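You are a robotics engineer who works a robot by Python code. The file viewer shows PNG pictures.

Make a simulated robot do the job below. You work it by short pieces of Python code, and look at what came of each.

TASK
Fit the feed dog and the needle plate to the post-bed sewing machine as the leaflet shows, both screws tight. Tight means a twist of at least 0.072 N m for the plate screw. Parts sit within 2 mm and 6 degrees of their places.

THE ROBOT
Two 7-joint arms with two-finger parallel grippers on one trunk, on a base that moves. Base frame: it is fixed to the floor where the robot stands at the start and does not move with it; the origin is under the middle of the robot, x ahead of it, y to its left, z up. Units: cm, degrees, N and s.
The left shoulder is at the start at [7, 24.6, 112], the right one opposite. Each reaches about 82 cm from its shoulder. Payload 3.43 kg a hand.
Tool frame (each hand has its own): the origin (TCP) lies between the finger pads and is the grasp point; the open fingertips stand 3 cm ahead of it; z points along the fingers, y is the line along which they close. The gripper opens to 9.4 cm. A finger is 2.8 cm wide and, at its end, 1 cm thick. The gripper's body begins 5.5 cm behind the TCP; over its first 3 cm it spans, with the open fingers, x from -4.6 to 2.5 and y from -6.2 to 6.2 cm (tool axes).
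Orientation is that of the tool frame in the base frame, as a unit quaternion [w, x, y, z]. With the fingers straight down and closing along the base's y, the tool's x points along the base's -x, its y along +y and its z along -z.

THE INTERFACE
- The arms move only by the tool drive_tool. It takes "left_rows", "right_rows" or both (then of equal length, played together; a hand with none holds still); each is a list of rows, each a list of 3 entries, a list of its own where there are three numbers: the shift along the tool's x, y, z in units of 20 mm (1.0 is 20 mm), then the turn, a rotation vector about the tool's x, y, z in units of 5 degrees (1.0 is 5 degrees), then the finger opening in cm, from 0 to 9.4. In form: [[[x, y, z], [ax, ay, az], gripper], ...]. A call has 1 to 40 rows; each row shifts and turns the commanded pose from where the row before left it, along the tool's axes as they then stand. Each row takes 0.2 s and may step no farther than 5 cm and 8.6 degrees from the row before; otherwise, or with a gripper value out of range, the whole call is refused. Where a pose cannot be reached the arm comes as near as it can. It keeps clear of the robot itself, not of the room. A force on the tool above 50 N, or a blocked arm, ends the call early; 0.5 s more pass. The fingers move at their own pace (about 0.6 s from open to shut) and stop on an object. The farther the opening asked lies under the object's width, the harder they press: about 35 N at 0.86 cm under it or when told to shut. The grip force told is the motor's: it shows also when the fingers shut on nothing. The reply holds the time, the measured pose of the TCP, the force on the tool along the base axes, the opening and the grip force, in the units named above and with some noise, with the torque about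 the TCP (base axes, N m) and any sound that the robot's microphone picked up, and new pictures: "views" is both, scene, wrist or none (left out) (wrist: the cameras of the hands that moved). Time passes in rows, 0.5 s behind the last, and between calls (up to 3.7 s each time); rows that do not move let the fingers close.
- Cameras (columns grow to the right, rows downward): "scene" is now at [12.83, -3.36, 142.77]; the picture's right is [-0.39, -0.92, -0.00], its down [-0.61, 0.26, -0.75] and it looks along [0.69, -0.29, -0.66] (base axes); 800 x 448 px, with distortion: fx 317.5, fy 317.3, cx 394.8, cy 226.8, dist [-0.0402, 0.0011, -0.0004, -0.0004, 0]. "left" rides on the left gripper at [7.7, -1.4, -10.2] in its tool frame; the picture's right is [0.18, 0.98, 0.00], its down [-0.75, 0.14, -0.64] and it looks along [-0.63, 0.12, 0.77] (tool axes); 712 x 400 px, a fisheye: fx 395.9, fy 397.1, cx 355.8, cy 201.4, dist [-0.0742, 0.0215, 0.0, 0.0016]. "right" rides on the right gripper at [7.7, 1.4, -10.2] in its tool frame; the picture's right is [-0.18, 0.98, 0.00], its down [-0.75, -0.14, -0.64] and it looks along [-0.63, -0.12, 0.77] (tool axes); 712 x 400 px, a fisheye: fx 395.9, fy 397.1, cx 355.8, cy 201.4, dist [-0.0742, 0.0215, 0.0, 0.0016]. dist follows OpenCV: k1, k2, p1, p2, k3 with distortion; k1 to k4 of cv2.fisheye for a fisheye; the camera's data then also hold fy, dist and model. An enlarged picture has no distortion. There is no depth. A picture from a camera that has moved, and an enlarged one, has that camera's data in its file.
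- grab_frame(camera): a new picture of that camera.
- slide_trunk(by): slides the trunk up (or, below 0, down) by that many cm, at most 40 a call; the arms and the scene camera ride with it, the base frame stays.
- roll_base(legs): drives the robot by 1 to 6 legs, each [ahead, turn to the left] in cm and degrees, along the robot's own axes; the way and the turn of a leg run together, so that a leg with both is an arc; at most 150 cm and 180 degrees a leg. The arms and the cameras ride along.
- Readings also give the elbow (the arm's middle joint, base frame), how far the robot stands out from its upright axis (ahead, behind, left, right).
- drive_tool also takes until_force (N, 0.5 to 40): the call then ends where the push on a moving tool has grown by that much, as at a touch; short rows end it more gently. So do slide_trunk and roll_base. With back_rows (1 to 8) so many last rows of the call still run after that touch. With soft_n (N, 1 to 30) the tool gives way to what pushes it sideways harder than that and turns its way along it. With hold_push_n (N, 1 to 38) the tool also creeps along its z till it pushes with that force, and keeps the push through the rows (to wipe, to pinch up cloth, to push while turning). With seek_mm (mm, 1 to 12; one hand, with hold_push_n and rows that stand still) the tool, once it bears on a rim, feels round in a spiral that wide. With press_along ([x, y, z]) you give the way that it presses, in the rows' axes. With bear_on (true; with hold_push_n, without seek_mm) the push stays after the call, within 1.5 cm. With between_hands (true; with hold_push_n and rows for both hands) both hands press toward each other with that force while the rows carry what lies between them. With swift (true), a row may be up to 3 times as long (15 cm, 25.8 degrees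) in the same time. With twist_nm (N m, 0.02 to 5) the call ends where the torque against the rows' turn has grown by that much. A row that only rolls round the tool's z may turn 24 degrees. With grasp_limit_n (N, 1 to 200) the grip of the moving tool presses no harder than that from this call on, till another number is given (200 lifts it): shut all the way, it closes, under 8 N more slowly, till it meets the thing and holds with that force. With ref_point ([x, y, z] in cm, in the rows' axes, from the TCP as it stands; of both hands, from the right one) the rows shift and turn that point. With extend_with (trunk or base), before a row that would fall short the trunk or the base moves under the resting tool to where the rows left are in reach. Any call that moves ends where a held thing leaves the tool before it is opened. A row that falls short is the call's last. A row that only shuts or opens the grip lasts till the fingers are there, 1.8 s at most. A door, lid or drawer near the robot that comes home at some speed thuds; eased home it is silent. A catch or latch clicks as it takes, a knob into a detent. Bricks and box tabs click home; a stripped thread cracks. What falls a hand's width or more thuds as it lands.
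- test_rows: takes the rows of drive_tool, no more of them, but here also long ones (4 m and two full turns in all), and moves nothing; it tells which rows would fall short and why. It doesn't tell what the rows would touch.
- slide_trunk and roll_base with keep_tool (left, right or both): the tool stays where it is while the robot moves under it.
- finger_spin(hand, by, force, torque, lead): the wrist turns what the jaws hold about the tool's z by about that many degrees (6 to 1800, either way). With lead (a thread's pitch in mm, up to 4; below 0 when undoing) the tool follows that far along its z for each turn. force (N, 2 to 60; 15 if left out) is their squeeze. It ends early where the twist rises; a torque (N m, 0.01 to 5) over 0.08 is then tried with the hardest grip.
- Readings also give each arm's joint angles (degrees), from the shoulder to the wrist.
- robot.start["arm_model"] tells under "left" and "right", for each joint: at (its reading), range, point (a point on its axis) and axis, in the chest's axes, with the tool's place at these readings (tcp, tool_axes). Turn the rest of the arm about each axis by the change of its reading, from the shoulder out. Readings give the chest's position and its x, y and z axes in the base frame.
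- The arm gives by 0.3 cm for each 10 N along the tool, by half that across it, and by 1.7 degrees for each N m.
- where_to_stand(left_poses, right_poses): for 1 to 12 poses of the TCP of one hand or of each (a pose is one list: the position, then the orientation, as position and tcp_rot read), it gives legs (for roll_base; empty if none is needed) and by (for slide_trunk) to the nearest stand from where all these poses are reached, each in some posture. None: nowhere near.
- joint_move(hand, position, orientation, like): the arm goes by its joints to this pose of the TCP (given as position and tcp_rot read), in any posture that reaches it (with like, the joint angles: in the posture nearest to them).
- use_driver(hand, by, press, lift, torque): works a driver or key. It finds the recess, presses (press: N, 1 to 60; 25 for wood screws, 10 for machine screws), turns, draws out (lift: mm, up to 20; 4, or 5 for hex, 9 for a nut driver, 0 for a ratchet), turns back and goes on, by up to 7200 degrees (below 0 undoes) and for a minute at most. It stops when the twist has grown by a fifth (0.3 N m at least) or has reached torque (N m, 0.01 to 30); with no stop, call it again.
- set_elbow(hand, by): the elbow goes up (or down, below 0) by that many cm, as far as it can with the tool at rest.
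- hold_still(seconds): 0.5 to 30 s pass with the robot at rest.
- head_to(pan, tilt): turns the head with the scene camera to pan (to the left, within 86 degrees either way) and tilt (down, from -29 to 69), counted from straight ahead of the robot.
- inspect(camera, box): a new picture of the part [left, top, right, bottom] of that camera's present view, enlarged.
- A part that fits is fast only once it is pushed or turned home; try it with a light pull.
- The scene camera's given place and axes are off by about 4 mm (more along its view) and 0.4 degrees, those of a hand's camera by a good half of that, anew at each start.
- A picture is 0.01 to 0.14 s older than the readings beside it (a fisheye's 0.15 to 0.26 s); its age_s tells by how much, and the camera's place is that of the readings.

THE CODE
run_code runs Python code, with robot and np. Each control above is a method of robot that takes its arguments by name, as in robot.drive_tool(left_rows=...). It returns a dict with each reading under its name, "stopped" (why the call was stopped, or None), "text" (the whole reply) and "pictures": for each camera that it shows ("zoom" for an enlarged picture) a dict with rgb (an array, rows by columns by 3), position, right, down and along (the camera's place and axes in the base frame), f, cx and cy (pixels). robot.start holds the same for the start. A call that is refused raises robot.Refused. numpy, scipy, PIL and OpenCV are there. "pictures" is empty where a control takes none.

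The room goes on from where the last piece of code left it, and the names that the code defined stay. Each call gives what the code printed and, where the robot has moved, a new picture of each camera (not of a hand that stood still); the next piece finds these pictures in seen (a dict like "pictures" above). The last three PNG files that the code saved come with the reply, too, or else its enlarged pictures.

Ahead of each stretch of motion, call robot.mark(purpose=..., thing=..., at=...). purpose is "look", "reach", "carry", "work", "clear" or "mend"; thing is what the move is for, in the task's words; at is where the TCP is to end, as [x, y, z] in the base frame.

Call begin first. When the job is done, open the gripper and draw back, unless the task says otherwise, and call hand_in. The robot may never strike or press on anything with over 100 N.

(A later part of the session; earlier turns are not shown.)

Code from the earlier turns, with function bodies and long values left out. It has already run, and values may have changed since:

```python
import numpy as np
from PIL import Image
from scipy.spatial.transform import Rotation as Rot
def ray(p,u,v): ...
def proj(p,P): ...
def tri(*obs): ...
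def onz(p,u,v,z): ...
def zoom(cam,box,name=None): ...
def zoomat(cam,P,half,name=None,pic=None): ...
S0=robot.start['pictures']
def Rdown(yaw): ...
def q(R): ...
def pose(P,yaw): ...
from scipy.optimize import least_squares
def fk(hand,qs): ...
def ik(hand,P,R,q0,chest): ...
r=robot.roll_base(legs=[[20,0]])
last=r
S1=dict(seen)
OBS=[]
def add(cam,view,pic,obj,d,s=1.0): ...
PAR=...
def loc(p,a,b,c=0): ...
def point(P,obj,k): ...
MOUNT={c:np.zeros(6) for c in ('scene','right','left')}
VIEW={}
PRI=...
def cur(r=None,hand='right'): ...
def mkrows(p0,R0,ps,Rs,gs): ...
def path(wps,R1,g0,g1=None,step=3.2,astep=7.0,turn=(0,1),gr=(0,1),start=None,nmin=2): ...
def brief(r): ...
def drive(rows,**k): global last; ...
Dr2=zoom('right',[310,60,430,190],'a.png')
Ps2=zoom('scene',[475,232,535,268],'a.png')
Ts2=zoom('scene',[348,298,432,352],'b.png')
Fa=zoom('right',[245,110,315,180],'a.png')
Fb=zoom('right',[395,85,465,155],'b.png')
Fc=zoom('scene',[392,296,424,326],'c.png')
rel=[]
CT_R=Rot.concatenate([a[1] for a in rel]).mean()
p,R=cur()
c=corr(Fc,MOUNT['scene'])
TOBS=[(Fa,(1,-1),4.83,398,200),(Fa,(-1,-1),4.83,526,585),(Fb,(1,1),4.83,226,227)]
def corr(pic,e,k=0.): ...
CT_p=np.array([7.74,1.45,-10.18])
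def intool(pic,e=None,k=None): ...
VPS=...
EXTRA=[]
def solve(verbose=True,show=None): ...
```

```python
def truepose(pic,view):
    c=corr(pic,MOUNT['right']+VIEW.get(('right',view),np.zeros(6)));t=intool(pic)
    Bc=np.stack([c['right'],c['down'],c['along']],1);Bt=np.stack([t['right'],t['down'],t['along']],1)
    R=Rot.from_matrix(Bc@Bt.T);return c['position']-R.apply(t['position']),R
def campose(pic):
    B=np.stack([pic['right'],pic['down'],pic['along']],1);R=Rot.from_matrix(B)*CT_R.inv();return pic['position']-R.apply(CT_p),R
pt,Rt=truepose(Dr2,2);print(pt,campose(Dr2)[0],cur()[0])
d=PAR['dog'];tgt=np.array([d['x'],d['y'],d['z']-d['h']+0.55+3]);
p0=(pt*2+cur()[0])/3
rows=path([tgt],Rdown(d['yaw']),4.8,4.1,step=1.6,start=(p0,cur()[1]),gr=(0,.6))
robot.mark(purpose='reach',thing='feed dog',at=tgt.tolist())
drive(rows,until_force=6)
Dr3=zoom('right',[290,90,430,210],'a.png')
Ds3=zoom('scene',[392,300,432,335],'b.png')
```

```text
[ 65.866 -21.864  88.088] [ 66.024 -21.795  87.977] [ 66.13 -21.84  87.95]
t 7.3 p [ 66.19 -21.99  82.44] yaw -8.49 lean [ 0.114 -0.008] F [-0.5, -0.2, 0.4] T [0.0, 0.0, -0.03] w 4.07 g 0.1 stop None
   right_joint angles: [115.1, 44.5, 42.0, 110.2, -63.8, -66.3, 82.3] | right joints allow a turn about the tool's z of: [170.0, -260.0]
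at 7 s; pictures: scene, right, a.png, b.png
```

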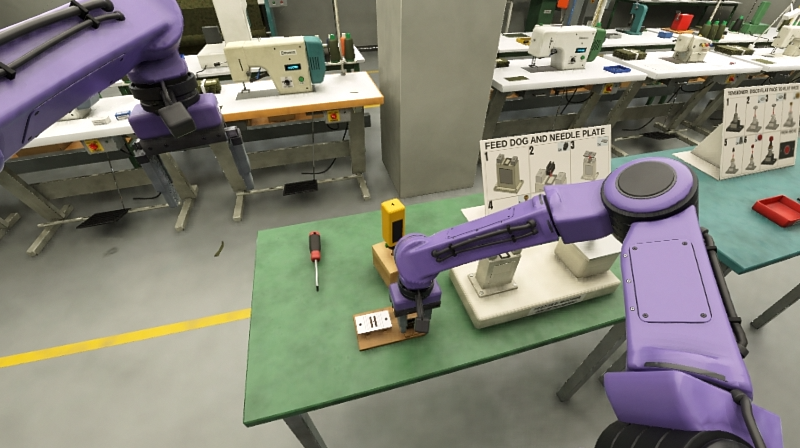

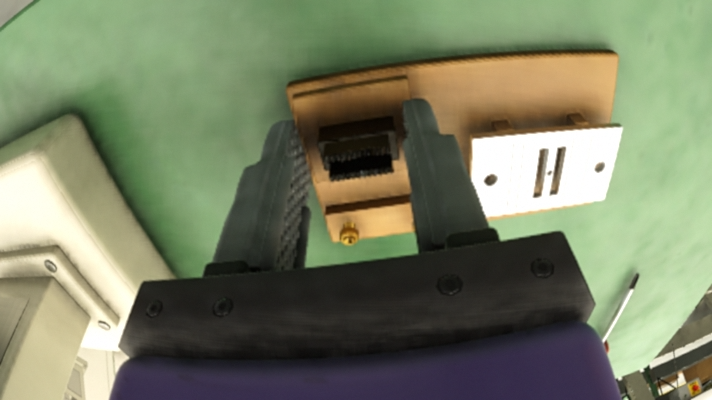

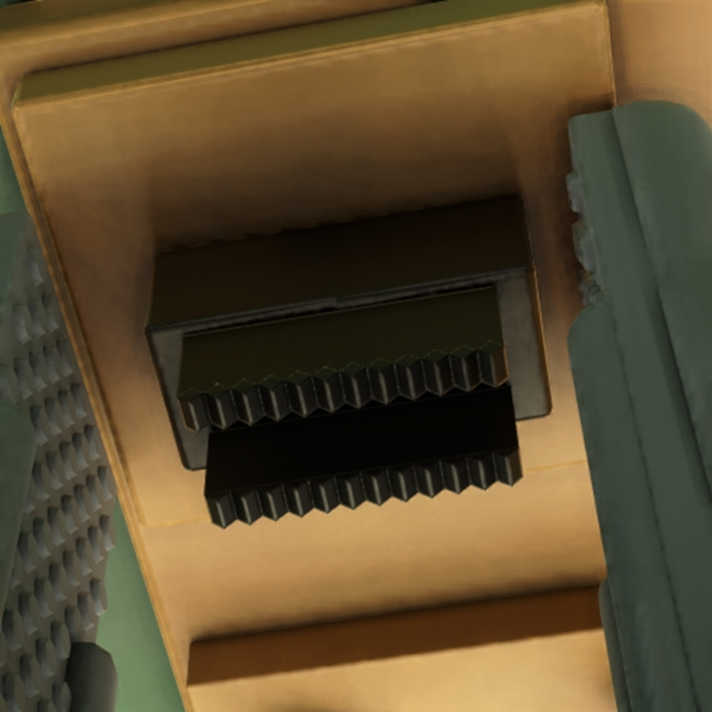

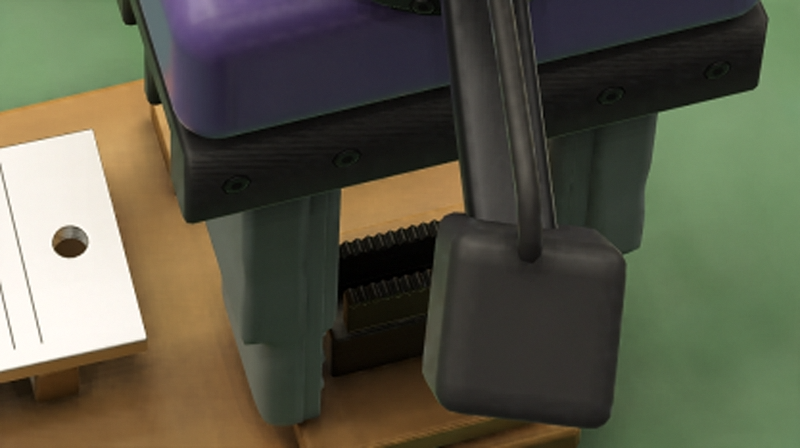

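```python
Tr3=zoom('right',[460,105,630,225],'a.png')
Sr3=zoom('right',[325,210,375,255],'b.png')
add('right',3,Dr3,'dog',dict(nRt=(146,330),nLt=(533,265),fLt=(552,415),fRt=(186,471),nRb=(156,252),nLb=(521,194)),1.5)
print(campose(Dr3)[0])
```

```text
[ 66.373 -21.916  82.361]
at 7 s; pictures: a.png, b.png
```

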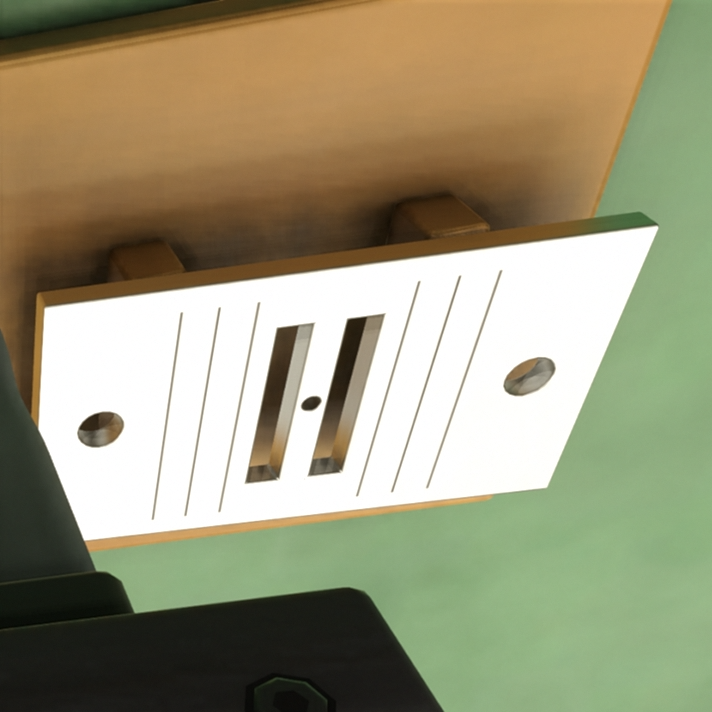

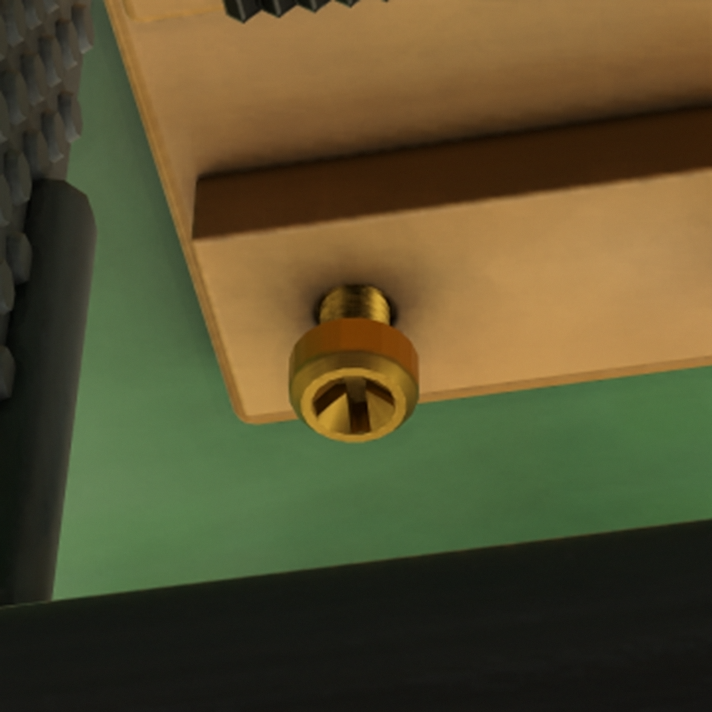

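```python
add('right',3,Tr3,'plate',dict(hR=(100.5,429),hL=(529,376),c=(311.5,403),nR=(44,307),nL=(659,225),fL=(547,488)))
add('right',3,Sr3,'scr',dict(r=(353,405)),2)
solve()
def dogtool(pic,view,obj='dog'):
    pt,Rt=truepose(pic,view);d={**PAR['dog'],**PAR[obj]}
    print('tcp true',pt,'dog top in tool',Rt.inv().apply(np.array([d['x'],d['y'],d['z']])-pt))
dogtool(Dr3,3)
```

```text
post x=67.234(0.10) y=-43.344(0.07) z=94.265(0.15) yaw=-8.603(0.11) d=2.918(0.01) pw=1.480(0.00) yo=3.799(0.01) yi=2.037(0.01) sx=1.838(0.01) sy=1.059(0.01) sz=1.286(0.01)
plate x=70.234(0.10) y=-14.059(0.06) z=79.720(0.16) yaw=-10.037(0.11) d=2.903(0.01) w=2.172(0.01) l=3.790(0.01)
dog x=66.288(0.10) y=-21.793(0.06) z=80.160(0.16) yaw=-8.568(0.17) w=0.678(0.01) l=1.479(0.01) h=1.145(0.02)
scr xl=71.399(0.10) yl=-20.464(0.06) xr=70.896(0.10) yr=-23.834(0.06) z=79.857(0.16)
drv x=83.131(0.12) y=-24.536(0.07) zt=100.304(0.15) zb=84.619(0.17)
fin a=1.347(0.03) dy=0.048(0.03) z=2.979(0.06)
foc scene=-0.001(0.00) right=0.005(0.00) left=-0.002(0.00)
scene [-0.114  0.617  0.262 -0.011  0.171  0.416]
right [ 0.04   0.042 -0.267  0.204  0.047 -0.055]
left [ 0.168 -0.069  0.218  0.11   0.018 -0.196]
rms 0.7240091285871191 cost 225.68365429354083 n 288
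  bad right 1 post snL [-3.637 -0.4  ]
  bad scene 0 post Lno [ 2.302 -1.182]
{('right', 0): [-0.01, -0.01, -0.03, -0.02, -0.07, 0.01], ('right', 1): [0.09, 0.15, 0.25, -0.01, 0.05, -0.06], ('right', 2): [-0.03, 0.02, -0.03, -0.03, -0.07, 0.03], ('right', 3): [-0.13, -0.08, -0.21, 0.08, 0.07, -0.0]}
tcp true [ 66.137 -21.951  82.453] dog top in tool [-0.118  0.173  2.294]
at 7 s; pictures: none, as the robot has not moved
```

```python
rows=[[[-0.05,0.085,-0.065],[0,0,0],3.6],[[0,0,0],[0,0,0],0.0],[[0,0,0],[0,0,0],0.0]]
drive(rows,grasp_limit_n=15)
Dr4=zoom('right',[290,90,430,210],'a.png')
```

```text
t 8.6 p [ 66.37 -21.71  82.69] yaw -8.38 lean [ 0.114 -0.008] F [1.1, -0.1, 0.4] T [0.01, -0.01, 0.0] w 2.94 g 12.9 stop None
   right_mean force: [0.26, -0.06, -0.29] | right_joint angles: [115.1, 44.1, 42.1, 110.0, -63.4, -66.4, 82.3] | right joints allow a turn about the tool's z of: [170.0, -260.0]
at 9 s; pictures: scene, right, a.png
```

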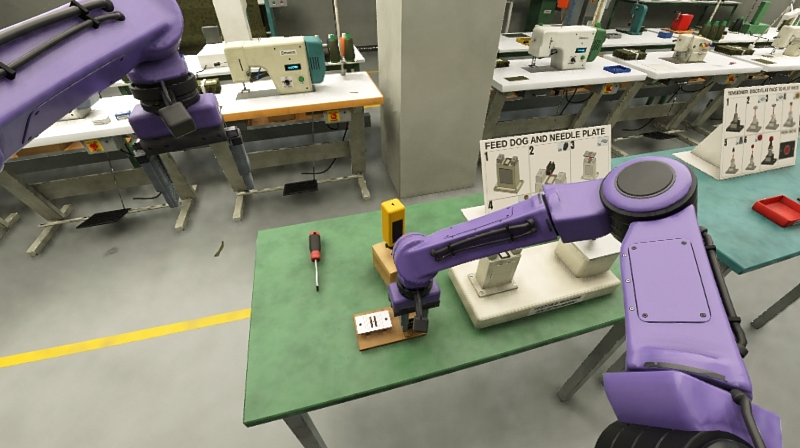

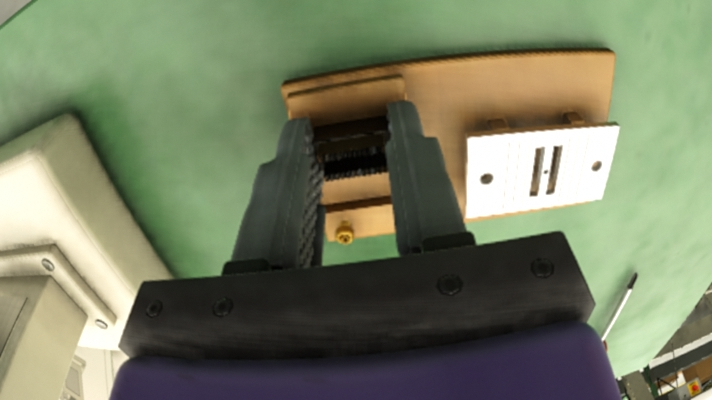

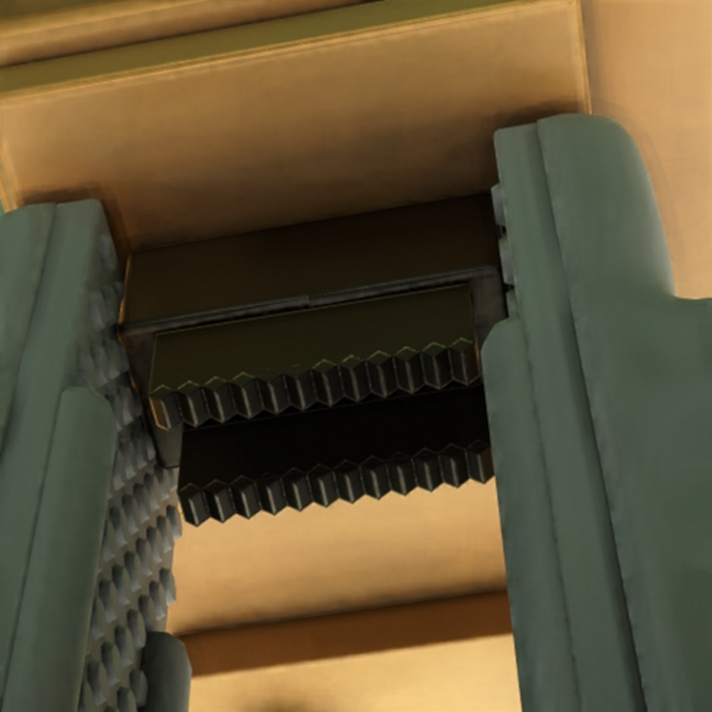

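```python
po=PAR['post'];tgt=[po['x'],po['y'],98.6]
p0=np.array([66.27,-21.78,82.62])
rows=path([[66.3,-22.2,89],[66.6,-28,99],[67.1,-39.5,101.5],tgt],Rdown(po['yaw']+90),0,0,turn=(.12,.9),start=(p0,cur()[1]),step=3.2,astep=8)
print(len(rows),robot.test_rows(right_rows=rows)['text'])
robot.mark(purpose='carry',thing='feed dog',at=[po['x'],po['y'],96.2])
drive(rows)
Dr5=zoom('right',[270,40,450,220],'a.png')
Ps5=zoom('scene',[475,222,535,268],'b.png')
```

```text
19 every row is in reach
t 13.1 p [ 67.17 -43.14  98.68] yaw 81.24 lean [-0.012 -0.162] F [-0.7, 0.6, -0.4] T [-0.03, -0.02, -0.01] w 2.94 g 13.6 stop None
   right_joint angles: [129.2, 77.0, 54.8, 100.3, -44.9, -112.0, -23.9] | right joints allow a turn about the tool's z of: [280.0, -150.0]
at 13 s; pictures: scene, right, a.png, b.png
```

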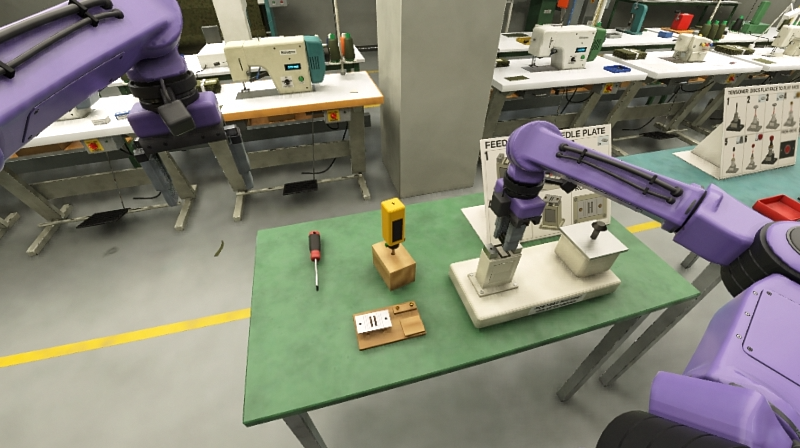

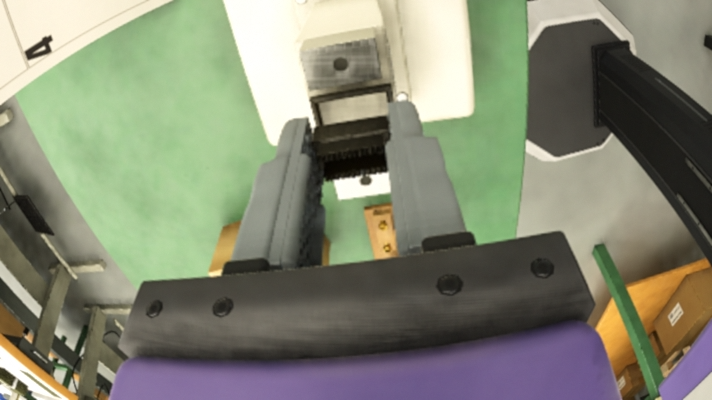

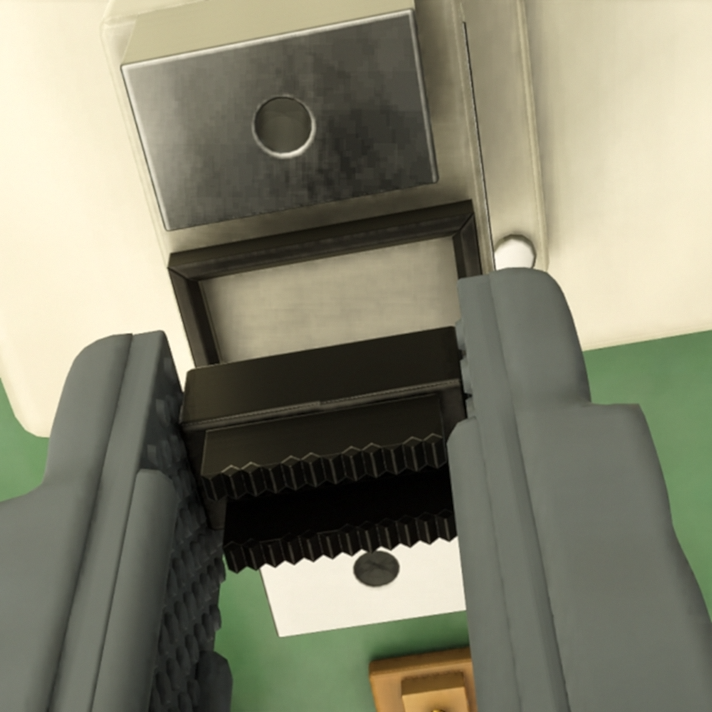

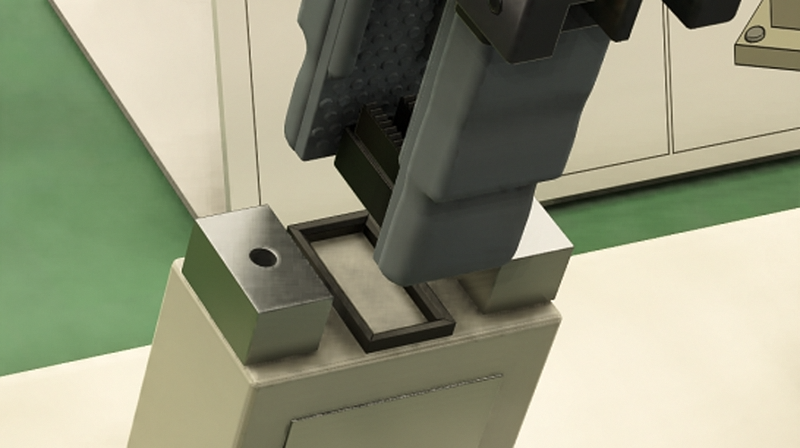

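```python
def bright(p,name,g=0.5):
    Image.fromarray((255*(p['rgb']/255.)**g).astype(np.uint8)).save(name)
Dr5b=zoom('right',[302,78,402,178]);bright(Dr5b,'a.png')
Ps5b=zoom('scene',[490,232,518,260]);bright(Ps5b,'b.png')
```

```text
at 13 s; pictures: a.png, b.png
```

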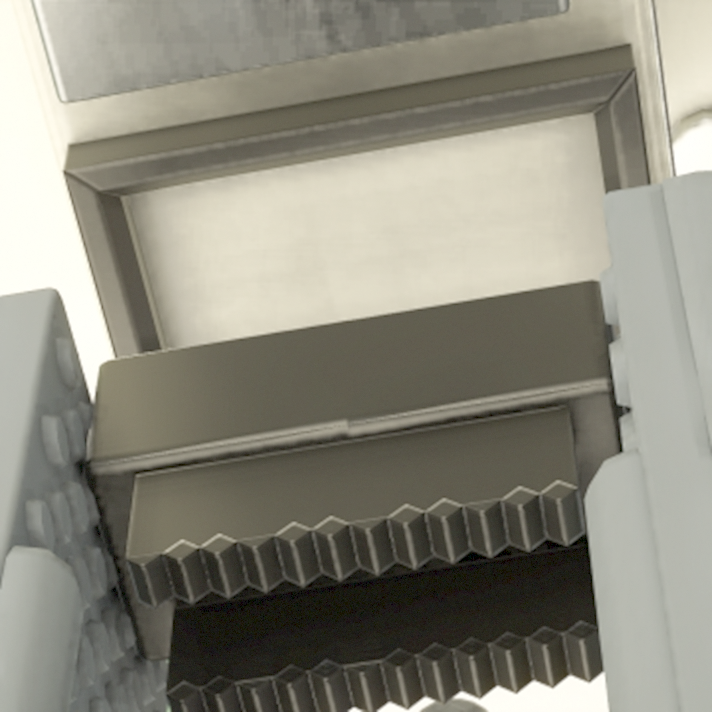

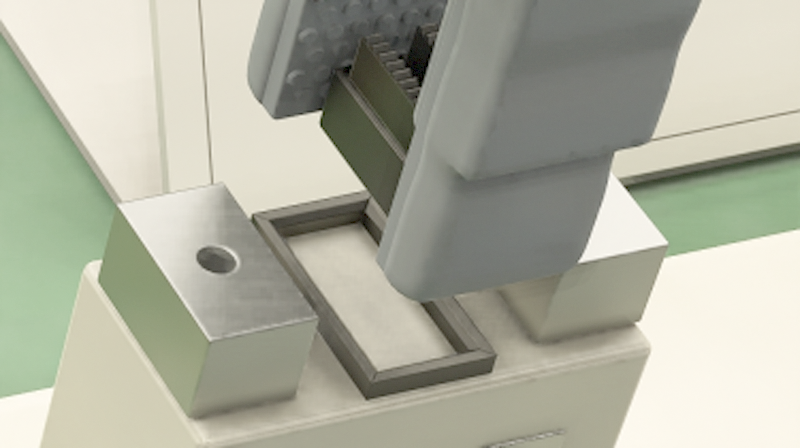

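```python
add('right',5,Dr5,'post',dict(hR=(284.5,126.5),hL=(376.5,568),Rfo=(121,66),Rno=(413,9),Rni=(438,181),Rfi=(166,231),Lfo=(279,636)))
add('right',5,Dr5b,'post',dict(sfR=(64,171),snR=(635,67)),2)
add('scene',5,Ps5b,'post',dict(hL=(217,259),Lfo=(118,205),Lfi=(221,182),Lni=(318,317),Lno=(210,341),Rno=(669,244),sfL=(252,215),sfR=(369,192),snR=(496,354),snL=(371,380)))
PAR['dog2']=dict(x=67.2,y=-43.3,z=96.4,yaw=81.3)
add('right',5,Dr5b,'dog2',dict(nRt=(88,469),nLt=(612,384),fRt=(143,661),nRb=(101,362),nLb=(598,279)),2)
add('scene',5,Ps5b,'dog2',dict(fRt=(335,70),fRb=(320,123)),2)
solve(show=['post','dog2','plate','dog'])
dogtool(Dr5,5,'dog2');print(campose(Dr5)[0])
```

```text
post x=67.078(0.06) y=-43.156(0.05) z=94.587(0.11) yaw=-8.553(0.10) d=2.900(0.01) pw=1.480(0.00) yo=3.786(0.01) yi=2.028(0.01) sx=1.834(0.01) sy=1.047(0.00) sz=1.284(0.01)
plate x=70.060(0.07) y=-13.964(0.05) z=80.089(0.11) yaw=-9.953(0.10) d=2.895(0.01) w=2.168(0.01) l=3.779(0.01)
dog x=66.131(0.07) y=-21.678(0.05) z=80.534(0.11) yaw=-8.472(0.16) w=0.672(0.00) l=1.470(0.00) h=1.154(0.01)
dog2 x=67.097(0.06) y=-43.247(0.05) z=96.576(0.11) yaw=81.254(0.25)
scene [-0.12   0.696  0.05   0.12   0.139  0.392]
right [ 0.021  0.035 -0.608  0.079  0.17  -0.109]
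left [ 0.224 -0.064 -0.007  0.085  0.011 -0.21 ]
rms 0.7893202271951812 cost 304.5045209102646 n 336
  bad right 1 post snL [-4.097 -0.589]
  bad scene 5 post sfR [ 4.055 -2.311]
{('right', 0): [0.0, -0.01, -0.01, -0.01, -0.07, 0.01], ('right', 1): [0.14, 0.13, 0.26, 0.01, 0.04, -0.05], ('right', 2): [0.01, 0.06, -0.06, -0.03, -0.08, 0.04], ('right', 3): [-0.08, -0.02, -0.23, 0.07, 0.08, 0.01], ('right', 5): [0.0, -0.18, -0.03, -0.01, 0.1, -0.04]}
tcp true [ 67.106 -43.18   98.681] dog top in tool [ 0.063 -0.004  2.104]
[ 67.181 -43.039  98.772]
at 13 s; pictures: none, as the robot has not moved
```

```python
print(PAR['fin'],PAR['foc'])
def rel_rows(steps,g,R=None):
    R=R or cur()[1]
    gs=g if hasattr(g,'__len__') else [g]*len(steps)
    return [[(R.inv().apply(np.array(s,float))/2).tolist(),[0,0,0],float(gg)] for s,gg in zip(steps,gs)]
steps=[[-0.01,0.05,-0.5],[-0.01,0.04,-0.6],[0,0,-0.5],[0,0,-0.3]]+[[0,0,-0.13]]*7
robot.mark(purpose='carry',thing='feed dog',at=[67.08,-43.15,96.2])
drive(rel_rows(steps,0),until_force=4)
Dr6=zoom('right',[270,40,450,220]);bright(Dr6,'a.png',.7)
Ps6=zoom('scene',[490,232,518,260]);bright(Ps6,'b.png',.7)
```

```text
{'a': np.float64(1.3776344013556305), 'dy': np.float64(0.09293581872744515), 'z': np.float64(3.0037856162154957)} {'scene': np.float64(-0.0006911431329369442), 'right': np.float64(0.006659030697609461), 'left': np.float64(-0.0024205272812566334)}
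t 15.7 p [ 67.25 -43.13  96.43] yaw 81.24 lean [-0.012 -0.162] F [-0.1, 1.0, 0.3] T [0.04, 0.02, 0.0] w 2.94 g 13.2 stop stopped in row 10 (right hand): the force on the tool changed by as much as was asked; the commanded pose now lies on the row's line, as far along as the tool got
   right_joint angles: [127.2, 77.3, 53.6, 101.0, -48.2, -107.6, -25.8] | right joints allow a turn about the tool's z of: [280.0, -150.0] | stopped in row 10 (right hand): the force on the tool changed by as much as was asked; the commanded pose now lies on the row's line, as far along as the tool got
at 16 s; pictures: scene, right, a.png, b.png
```

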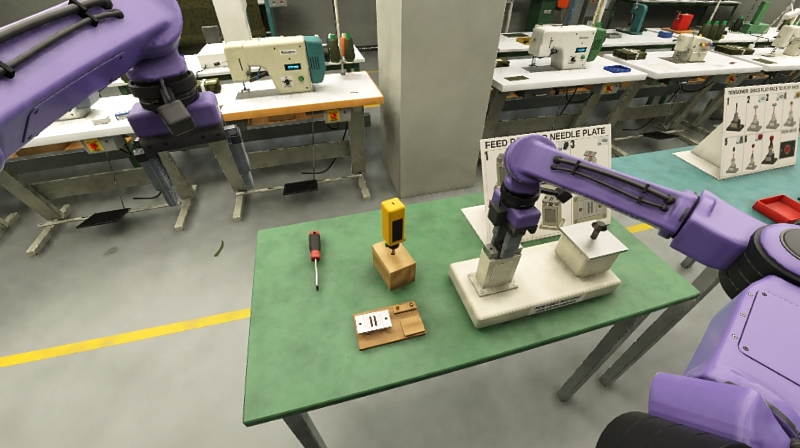

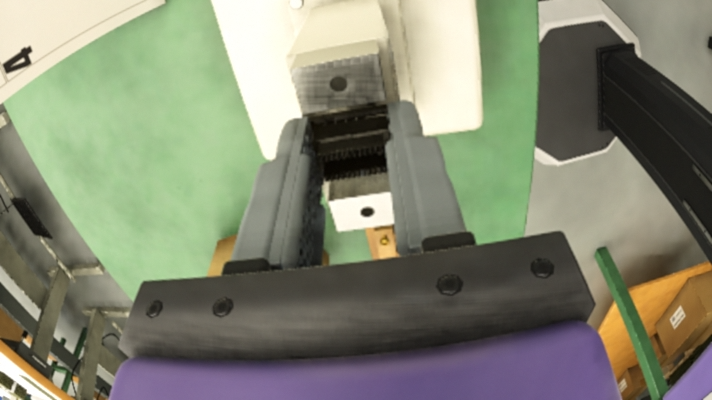

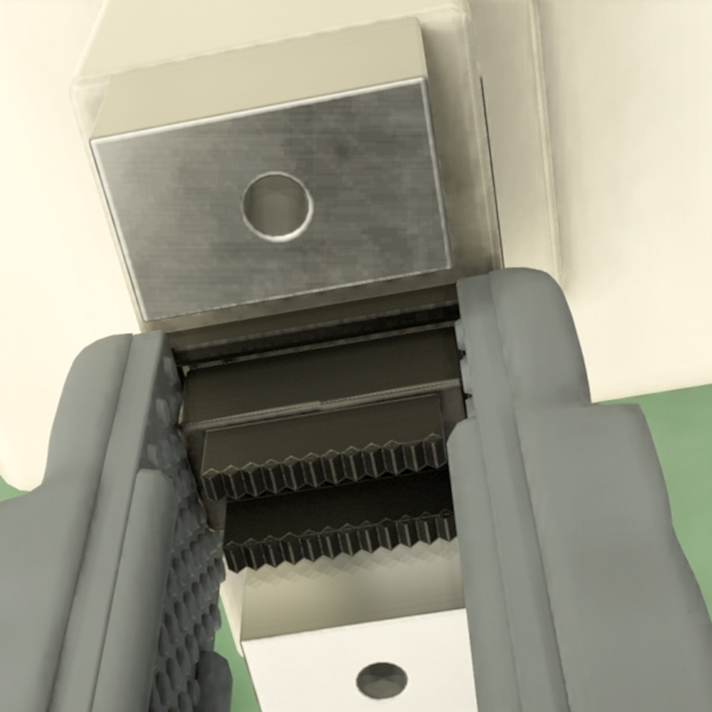

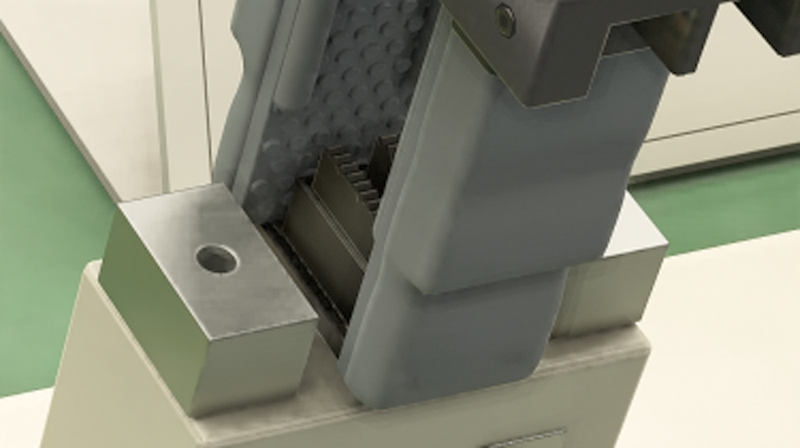

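```python
add('right',6,Dr6,'post',dict(hR=(278,207),hL=(382,680.5),Rfo=(90,140),Rno=(427,77),Rni=(451,268),Rfi=(143,322),Lfi=(241,641)))
PAR['dog3']=dict(x=67.2,y=-43.3,z=94.3,yaw=81.3)
Dr6b=zoom('right',[302,78,402,178]);bright(Dr6b,'a.png',.45)
add('right',6,Dr6b,'dog3',dict(nRt=(88,469),nLt=(612,384),fRt=(143,661),nRb=(101,362),nLb=(598,279)),2)
add('scene',6,Ps6,'dog3',dict(fRt=(298,180)),2)
add('scene',6,Ps6,'post',dict(hL=(217,259),Lfo=(118,205),Lfi=(221,182),Lni=(318,317),Lno=(210,341),Rno=(669,244)))
solve(show=['post','dog2','dog3'])
dogtool(Dr6,6,'dog3');print(campose(Dr6)[0])
# post top level from pillar foot corners
c=corr(Ps2,MOUNT['scene']+VIEW[('scene',2)],PAR['foc']['scene']);po=PAR['post']
for h in (1.5,1.6,1.7): print(h,proj(c,loc(po,-po['pw'],po['yo'],-h)),proj(c,loc(po,-po['sx'],po['sy'],-h)),proj(c,loc(po,-po['sx'],-po['sy'],-h)))
Image.fromarray(Ps2['rgb'][230:360,180:500]).resize((1280,520),Image.BICUBIC).save('b.png')
```

```text
post x=67.122(0.05) y=-43.143(0.05) z=94.569(0.10) yaw=-8.538(0.09) d=2.898(0.01) pw=1.480(0.00) yo=3.787(0.01) yi=2.027(0.01) sx=1.834(0.01) sy=1.047(0.00) sz=1.284(0.01)
dog2 x=67.141(0.05) y=-43.237(0.05) z=96.563(0.10) yaw=81.284(0.25)
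dog3 x=67.183(0.05) y=-43.132(0.05) z=94.244(0.10) yaw=81.361(0.25)
scene [-0.119  0.706  0.055  0.136  0.112  0.391]
right [ 0.015  0.026 -0.587  0.05   0.216 -0.127]
left [ 0.225 -0.059  0.022  0.076  0.025 -0.22 ]
rms 0.7967823608955338 cost 335.81113701045876 n 370
  bad right 1 post snL [-4.117 -0.571]
  bad scene 5 post sfR [ 4.047 -2.294]
{('right', 0): [-0.0, -0.0, -0.0, -0.01, -0.08, 0.01], ('right', 1): [0.15, 0.14, 0.26, 0.01, 0.04, -0.04], ('right', 2): [0.03, 0.07, -0.06, -0.03, -0.07, 0.05], ('right', 3): [-0.06, -0.0, -0.23, 0.07, 0.09, 0.02], ('right', 5): [-0.04, -0.17, -0.02, 0.0, 0.07, -0.03], ('right', 6): [0.09, -0.06, -0.03, -0.02, 0.09, -0.03]}
tcp true [ 67.195 -43.073  96.351] dog top in tool [0.059 0.001 2.107]
[ 67.322 -43.058  96.361]
1.5 [[202.163 336.676]] [[357.628 320.465]] [[467.319 297.05 ]]
1.6 [[201.027 340.678]] [[356.343 324.467]] [[465.933 301.051]]
1.7 [[199.893 344.671]] [[355.06  328.461]] [[464.55  305.044]]
at 16 s; pictures: a.png, b.png
```

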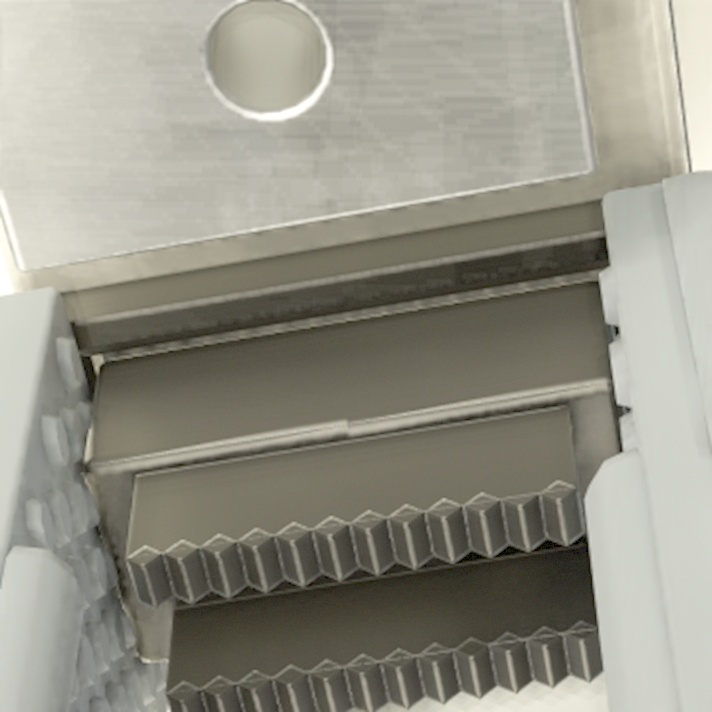

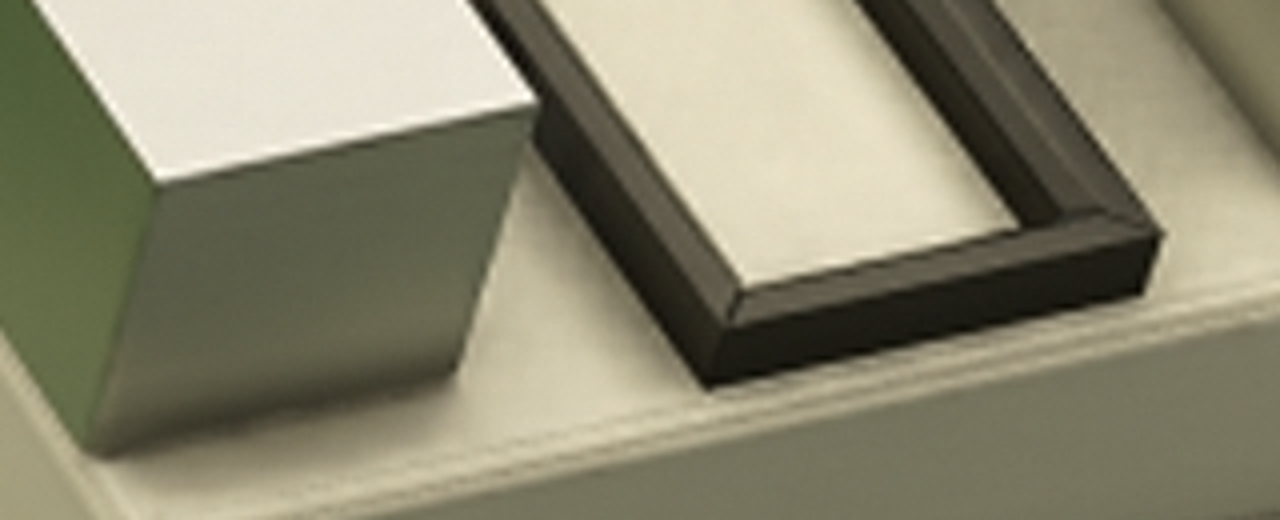

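```python
robot.mark(purpose='clear',thing='feed dog',at=[67.15,-43.1,99.5])
rows=rel_rows([[-0.03,0,0],[0,0,0],[0,0,0.5],[0,0,1.3],[0,0,1.3]],[3.5,4.0,4.4,4.8,5.2])
drive(rows)
Dr7=zoom('right',[270,20,450,200]);bright(Dr7,'a.png',.6)
Ps7=zoom('scene',[490,232,518,260]);bright(Ps7,'b.png',.6)
```

```text
t 17.6 p [ 67.28 -43.24  99.42] yaw 81.24 lean [-0.012 -0.162] F [0.6, -0.1, 0.5] T [0.0, 0.0, 0.01] w 5.16 g 0.1 stop None
   right_joint angles: [130.8, 76.6, 54.1, 100.1, -43.6, -113.2, -23.3] | right joints allow a turn about the tool's z of: [280.0, -150.0]
at 18 s; pictures: scene, right, a.png, b.png
```

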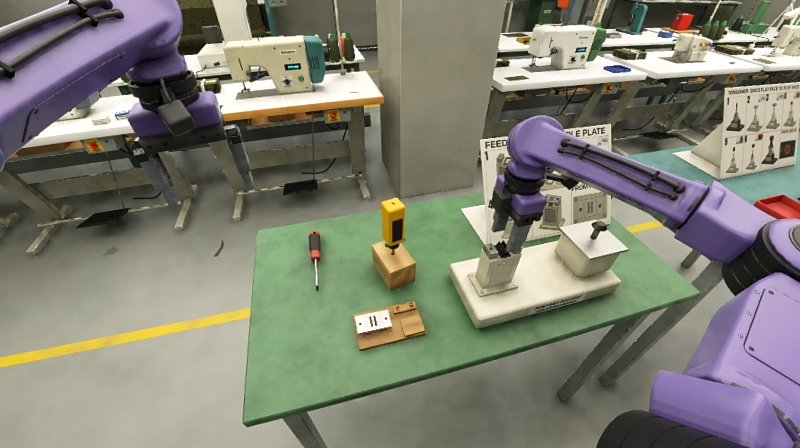

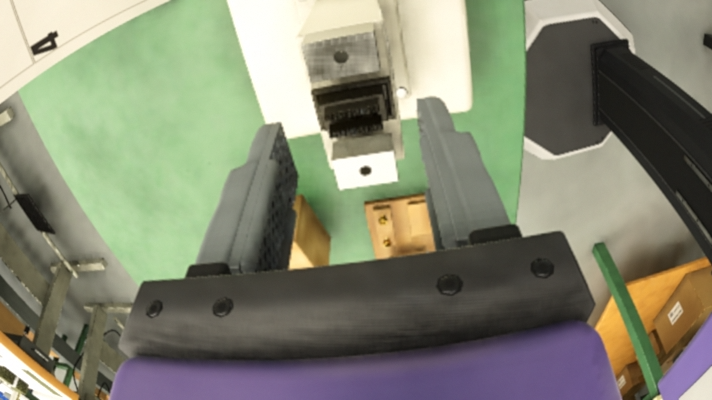

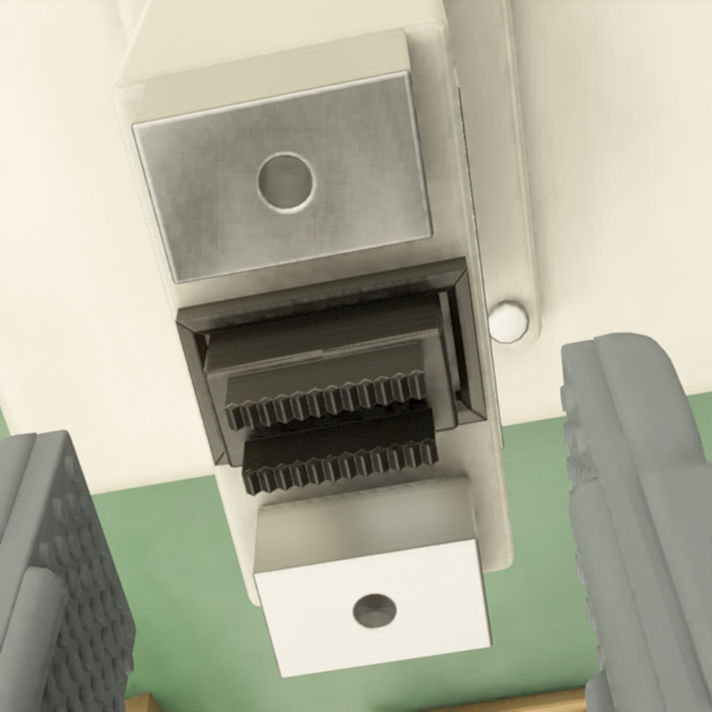

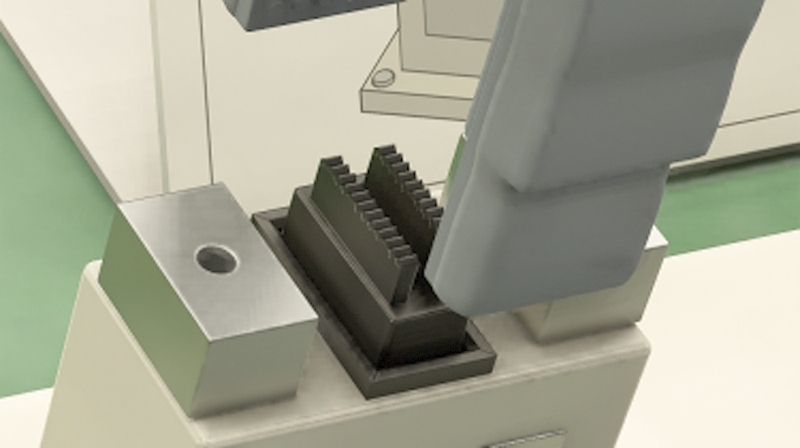

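```python
add('right',7,Dr7,'post',dict(hR=(286.5,183),hL=(374.5,611),Rfo=(132,124),Rno=(409,70),Rni=(432,236),Rfi=(174,283),Lfi=(254,574),Lni=(477,539),Lno=(492,646),Lfo=(281,677),sfR=(176,321),snR=(467,268)))
PAR['dog4']=dict(x=67.2,y=-43.3,z=94.1,yaw=81.3)
add('right',7,Dr7,'dog4',dict(nRt=(205,373),nLt=(441,329),fLt=(457,428),fRt=(230,467)),1.5)
add('scene',7,Ps7,'dog4',dict(fRt=(295,189),fLt=(391,319)),2)
add('scene',7,Ps7,'post',dict(hL=(217,259),Lfo=(118,205),Lfi=(221,182),Lni=(318,317),Lno=(210,341),Rno=(669,244)))
solve(show=['post','dog4','plate','scr'])
def C(pic,cam,view=None): return corr(pic,MOUNT[cam]+VIEW.get((cam,view),np.zeros(6)),PAR['foc'][cam])
pl=PAR['plate']
def inplate(X): return Rot.from_euler('z',-pl['yaw'],degrees=True).apply(X-np.array([pl['x'],pl['y'],pl['z']]))
for a,b in (((206,304),(450,192)),((233,299),(398,203)),((346,271),(163,238)),((372,266),(112,247))):
    X,e=tri((C(Ts2,'scene',2),*a),(C(Tr3,'right',3),*b));print(inplate(X),e)
c=C(Tr3,'right',3)
for t in (.2,.3,.4): print(t,proj(c,loc(pl,-pl['w'],pl['l'],-t)))
# slots
for uv in ((277,328),(314,323),(279,479),(246,483),(347,318),(385,314),(342,472),(308,476)): print(inplate(onz(c,*uv,pl['z'])))
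```

```text
post x=67.127(0.05) y=-43.123(0.04) z=94.618(0.09) yaw=-8.523(0.09) d=2.897(0.01) pw=1.480(0.00) yo=3.787(0.01) yi=2.027(0.00) sx=1.834(0.01) sy=1.047(0.00) sz=1.283(0.01)
plate x=70.095(0.06) y=-13.935(0.05) z=80.131(0.10) yaw=-9.903(0.10) d=2.894(0.01) w=2.168(0.01) l=3.778(0.01)
scr xl=71.266(0.06) yl=-20.315(0.05) xr=70.771(0.05) yr=-23.672(0.04) z=80.280(0.10)
dog4 x=67.166(0.05) y=-43.129(0.05) z=94.124(0.10) yaw=81.822(0.34)
scene [-0.125  0.698  0.015  0.153  0.104  0.381]
right [ 0.016  0.018 -0.596  0.029  0.231 -0.151]
left [ 0.238 -0.043 -0.004  0.068  0.023 -0.232]
rms 0.7752174220622713 cost 358.60294817367577 n 414
  bad right 1 post snL [-4.148 -0.619]
  bad scene 5 post sfR [ 4.009 -2.312]
{('right', 0): [-0.0, 0.01, -0.0, -0.03, -0.08, 0.02], ('right', 1): [0.16, 0.16, 0.25, 0.01, 0.03, -0.04], ('right', 2): [0.04, 0.1, -0.08, -0.04, -0.08, 0.05], ('right', 3): [-0.06, 0.03, -0.24, 0.06, 0.09, 0.02], ('right', 5): [-0.04, -0.13, -0.03, -0.01, 0.07, -0.03], ('right', 6): [0.09, -0.01, -0.04, -0.04, 0.08, -0.02], ('right', 7): [0.02, -0.18, 0.07, 0.07, 0.04, -0.04]}
[-2.155  2.    -1.444] [0.045, 0.045]
[-2.187  1.278 -1.362] [0.008, 0.008]
[-2.111 -1.825 -1.383] [0.031, 0.031]
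[-2.13  -2.534 -1.342] [0.008, 0.008]
0.2 [[648.391 217.721]]
0.3 [[643.324 214.105]]
0.4 [[638.309 210.528]]
[-1.357 -0.696  0.   ]
[-1.361 -0.222  0.   ]
[ 1.361 -0.217  0.   ]
[ 1.364 -0.69   0.   ]
[-1.372  0.197  0.   ]
[-1.357  0.682  0.   ]
[1.369 0.68  0.   ]
[1.369 0.198 0.   ]
at 18 s; pictures: none, as the robot has not moved
```

```python
pl=PAR['plate'];tgt=loc(pl,0,-0.25,-0.8+3.0)
p0=(truepose(Dr7,7)[0]+cur()[0]+campose(Dr7)[0])/3;print(p0,tgt)
rows=path([[67.8,-37,100.5],[69.6,-19,95],[tgt[0],tgt[1]-0.1,87.5],tgt],Rdown(pl['yaw']+90),5.2,5.8,turn=(0,.7),gr=(0,.4),start=(p0,cur()[1]),step=3.2)
print(len(rows),robot.test_rows(right_rows=rows)['text'])
robot.mark(purpose='reach',thing='needle plate',at=tgt.tolist())
drive(rows)
Tr8=zoom('right',[240,20,470,250],'a.png')
Ps8=zoom('scene',[490,232,525,262]);bright(Ps8,'b.png',.6)
Ts8=zoom('scene',[348,298,432,352],'c.png')
```

```text
[ 67.242 -43.105  99.465] [ 70.052 -14.181  82.331]
17 every row is in reach
t 21.6 p [ 70.13 -14.13  82.34] yaw 80.18 lean [ 0.074 -0.088] F [-0.9, -0.5, 0.3] T [-0.01, 0.05, 0.01] w 5.73 g 0.1 stop None
   right_joint angles: [104.4, 32.6, 55.2, 97.9, -60.2, -73.2, -0.6] | right joints allow a turn about the tool's z of: [240.0, -180.0]
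at 22 s; pictures: scene, right, a.png, b.png, c.png
```

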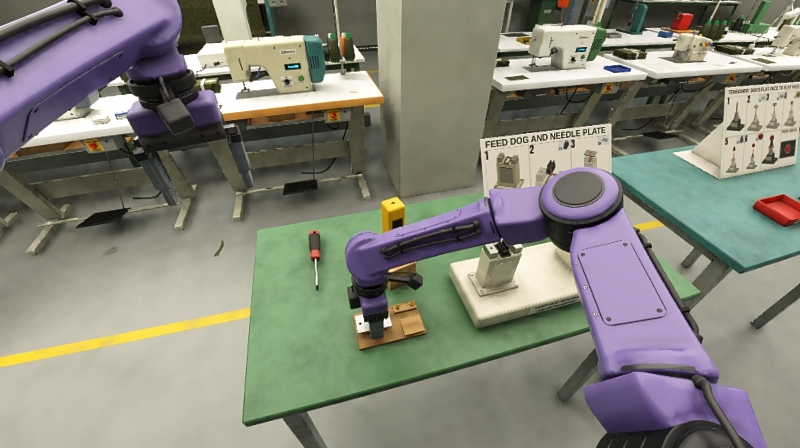

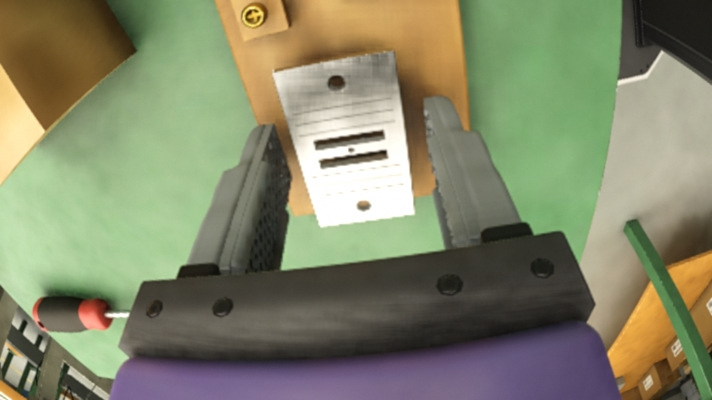

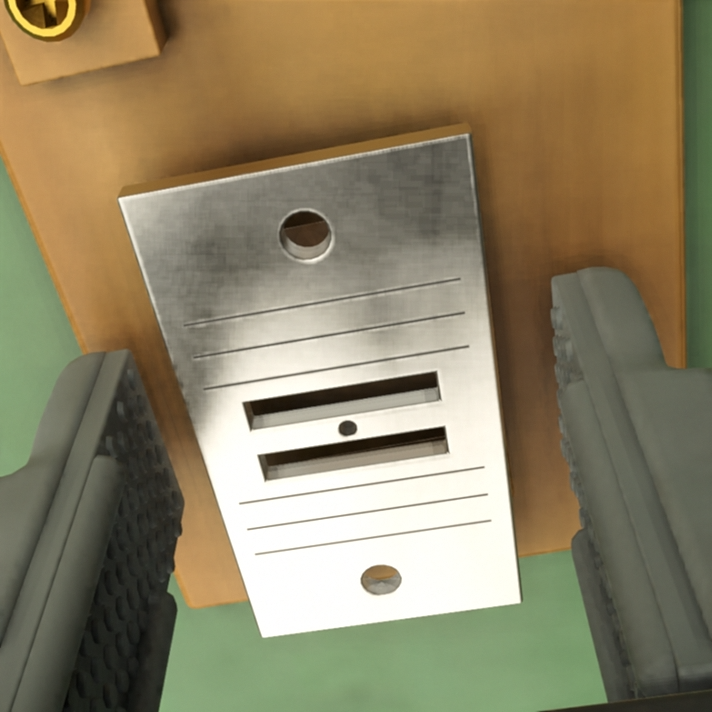

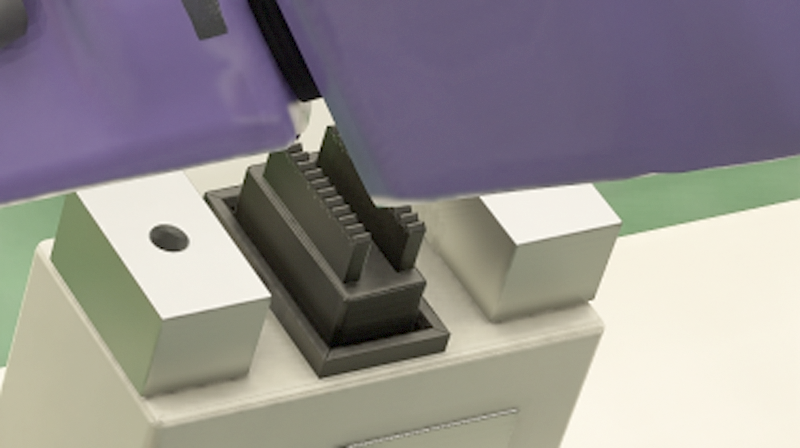

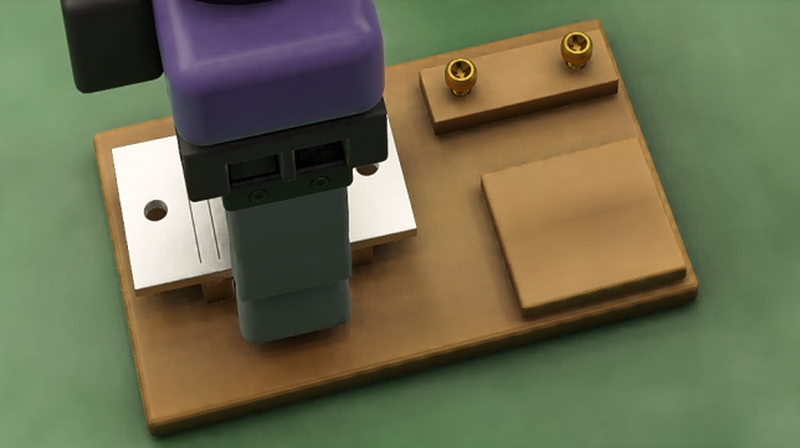

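```python
Sr8=zoom('right',[228,0,290,50],'a.png')
add('right',8,Tr8,'plate',dict(hR=(306,236),hL=(381,580),c=(347.5,428),fR=(118,199),nR=(471,133),nL=(521,602),fL=(262,637)))
add('scene',8,Ts8,'plate',dict(hL=(156,210),nR=(416.5,228),fL=(112,148),nL=(136,289)))
add('scene',8,Ts8,'scr',dict(l=(461,70),r=(577,44)))
solve(show=['post','plate','scr'])
def objtool(pic,view,obj):
    pt,Rt=truepose(pic,view);d=PAR[obj];y=Rt.apply([0,1,0])
    print('tcp true',pt,'yaw',np.degrees(np.arctan2(-y[0],y[1])),obj,'in tool',Rt.inv().apply(np.array([d['x'],d['y'],d['z']])-pt))
objtool(Tr8,8,'plate')
```

```text
post x=67.132(0.04) y=-43.138(0.04) z=94.590(0.09) yaw=-8.536(0.09) d=2.902(0.01) pw=1.482(0.00) yo=3.793(0.01) yi=2.030(0.00) sx=1.837(0.00) sy=1.048(0.00) sz=1.284(0.01)
plate x=70.137(0.05) y=-13.921(0.04) z=80.039(0.10) yaw=-9.943(0.09) d=2.899(0.01) w=2.172(0.01) l=3.782(0.01)
scr xl=71.304(0.05) yl=-20.313(0.04) xr=70.806(0.05) yr=-23.676(0.04) z=80.196(0.10)
scene [-0.178  0.704 -0.023  0.15   0.132  0.382]
right [ 0.031  0.012 -0.643  0.     0.198 -0.161]
left [ 0.291 -0.015 -0.005  0.065  0.003 -0.221]
rms 0.7682530193313534 cost 386.7405761406388 n 440
  bad right 1 post snL [-4.142 -0.627]
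  bad left 1 drv b [ 0.968 -2.362]
  bad scene 5 post sfR [ 3.98  -2.328]
{('right', 0): [0.0, -0.01, -0.01, 0.0, -0.08, 0.01], ('right', 1): [0.17, 0.15, 0.26, 0.02, 0.02, -0.03], ('right', 2): [0.06, 0.07, -0.01, -0.04, -0.12, 0.07], ('right', 3): [-0.04, -0.0, -0.16, 0.07, 0.07, 0.04], ('right', 5): [-0.05, -0.15, -0.01, -0.0, 0.07, -0.03], ('right', 6): [0.08, -0.03, -0.01, -0.02, 0.08, -0.02], ('right', 7): [0.01, -0.2, 0.09, 0.08, 0.04, -0.04], ('right', 8): [0.08, 0.13, -0.24, -0.1, 0.11, -0.03]}
tcp true [ 70.031 -14.017  82.477] yaw 80.13920474140465 plate in tool [-0.111 -0.09   2.438]
at 22 s; pictures: a.png
```

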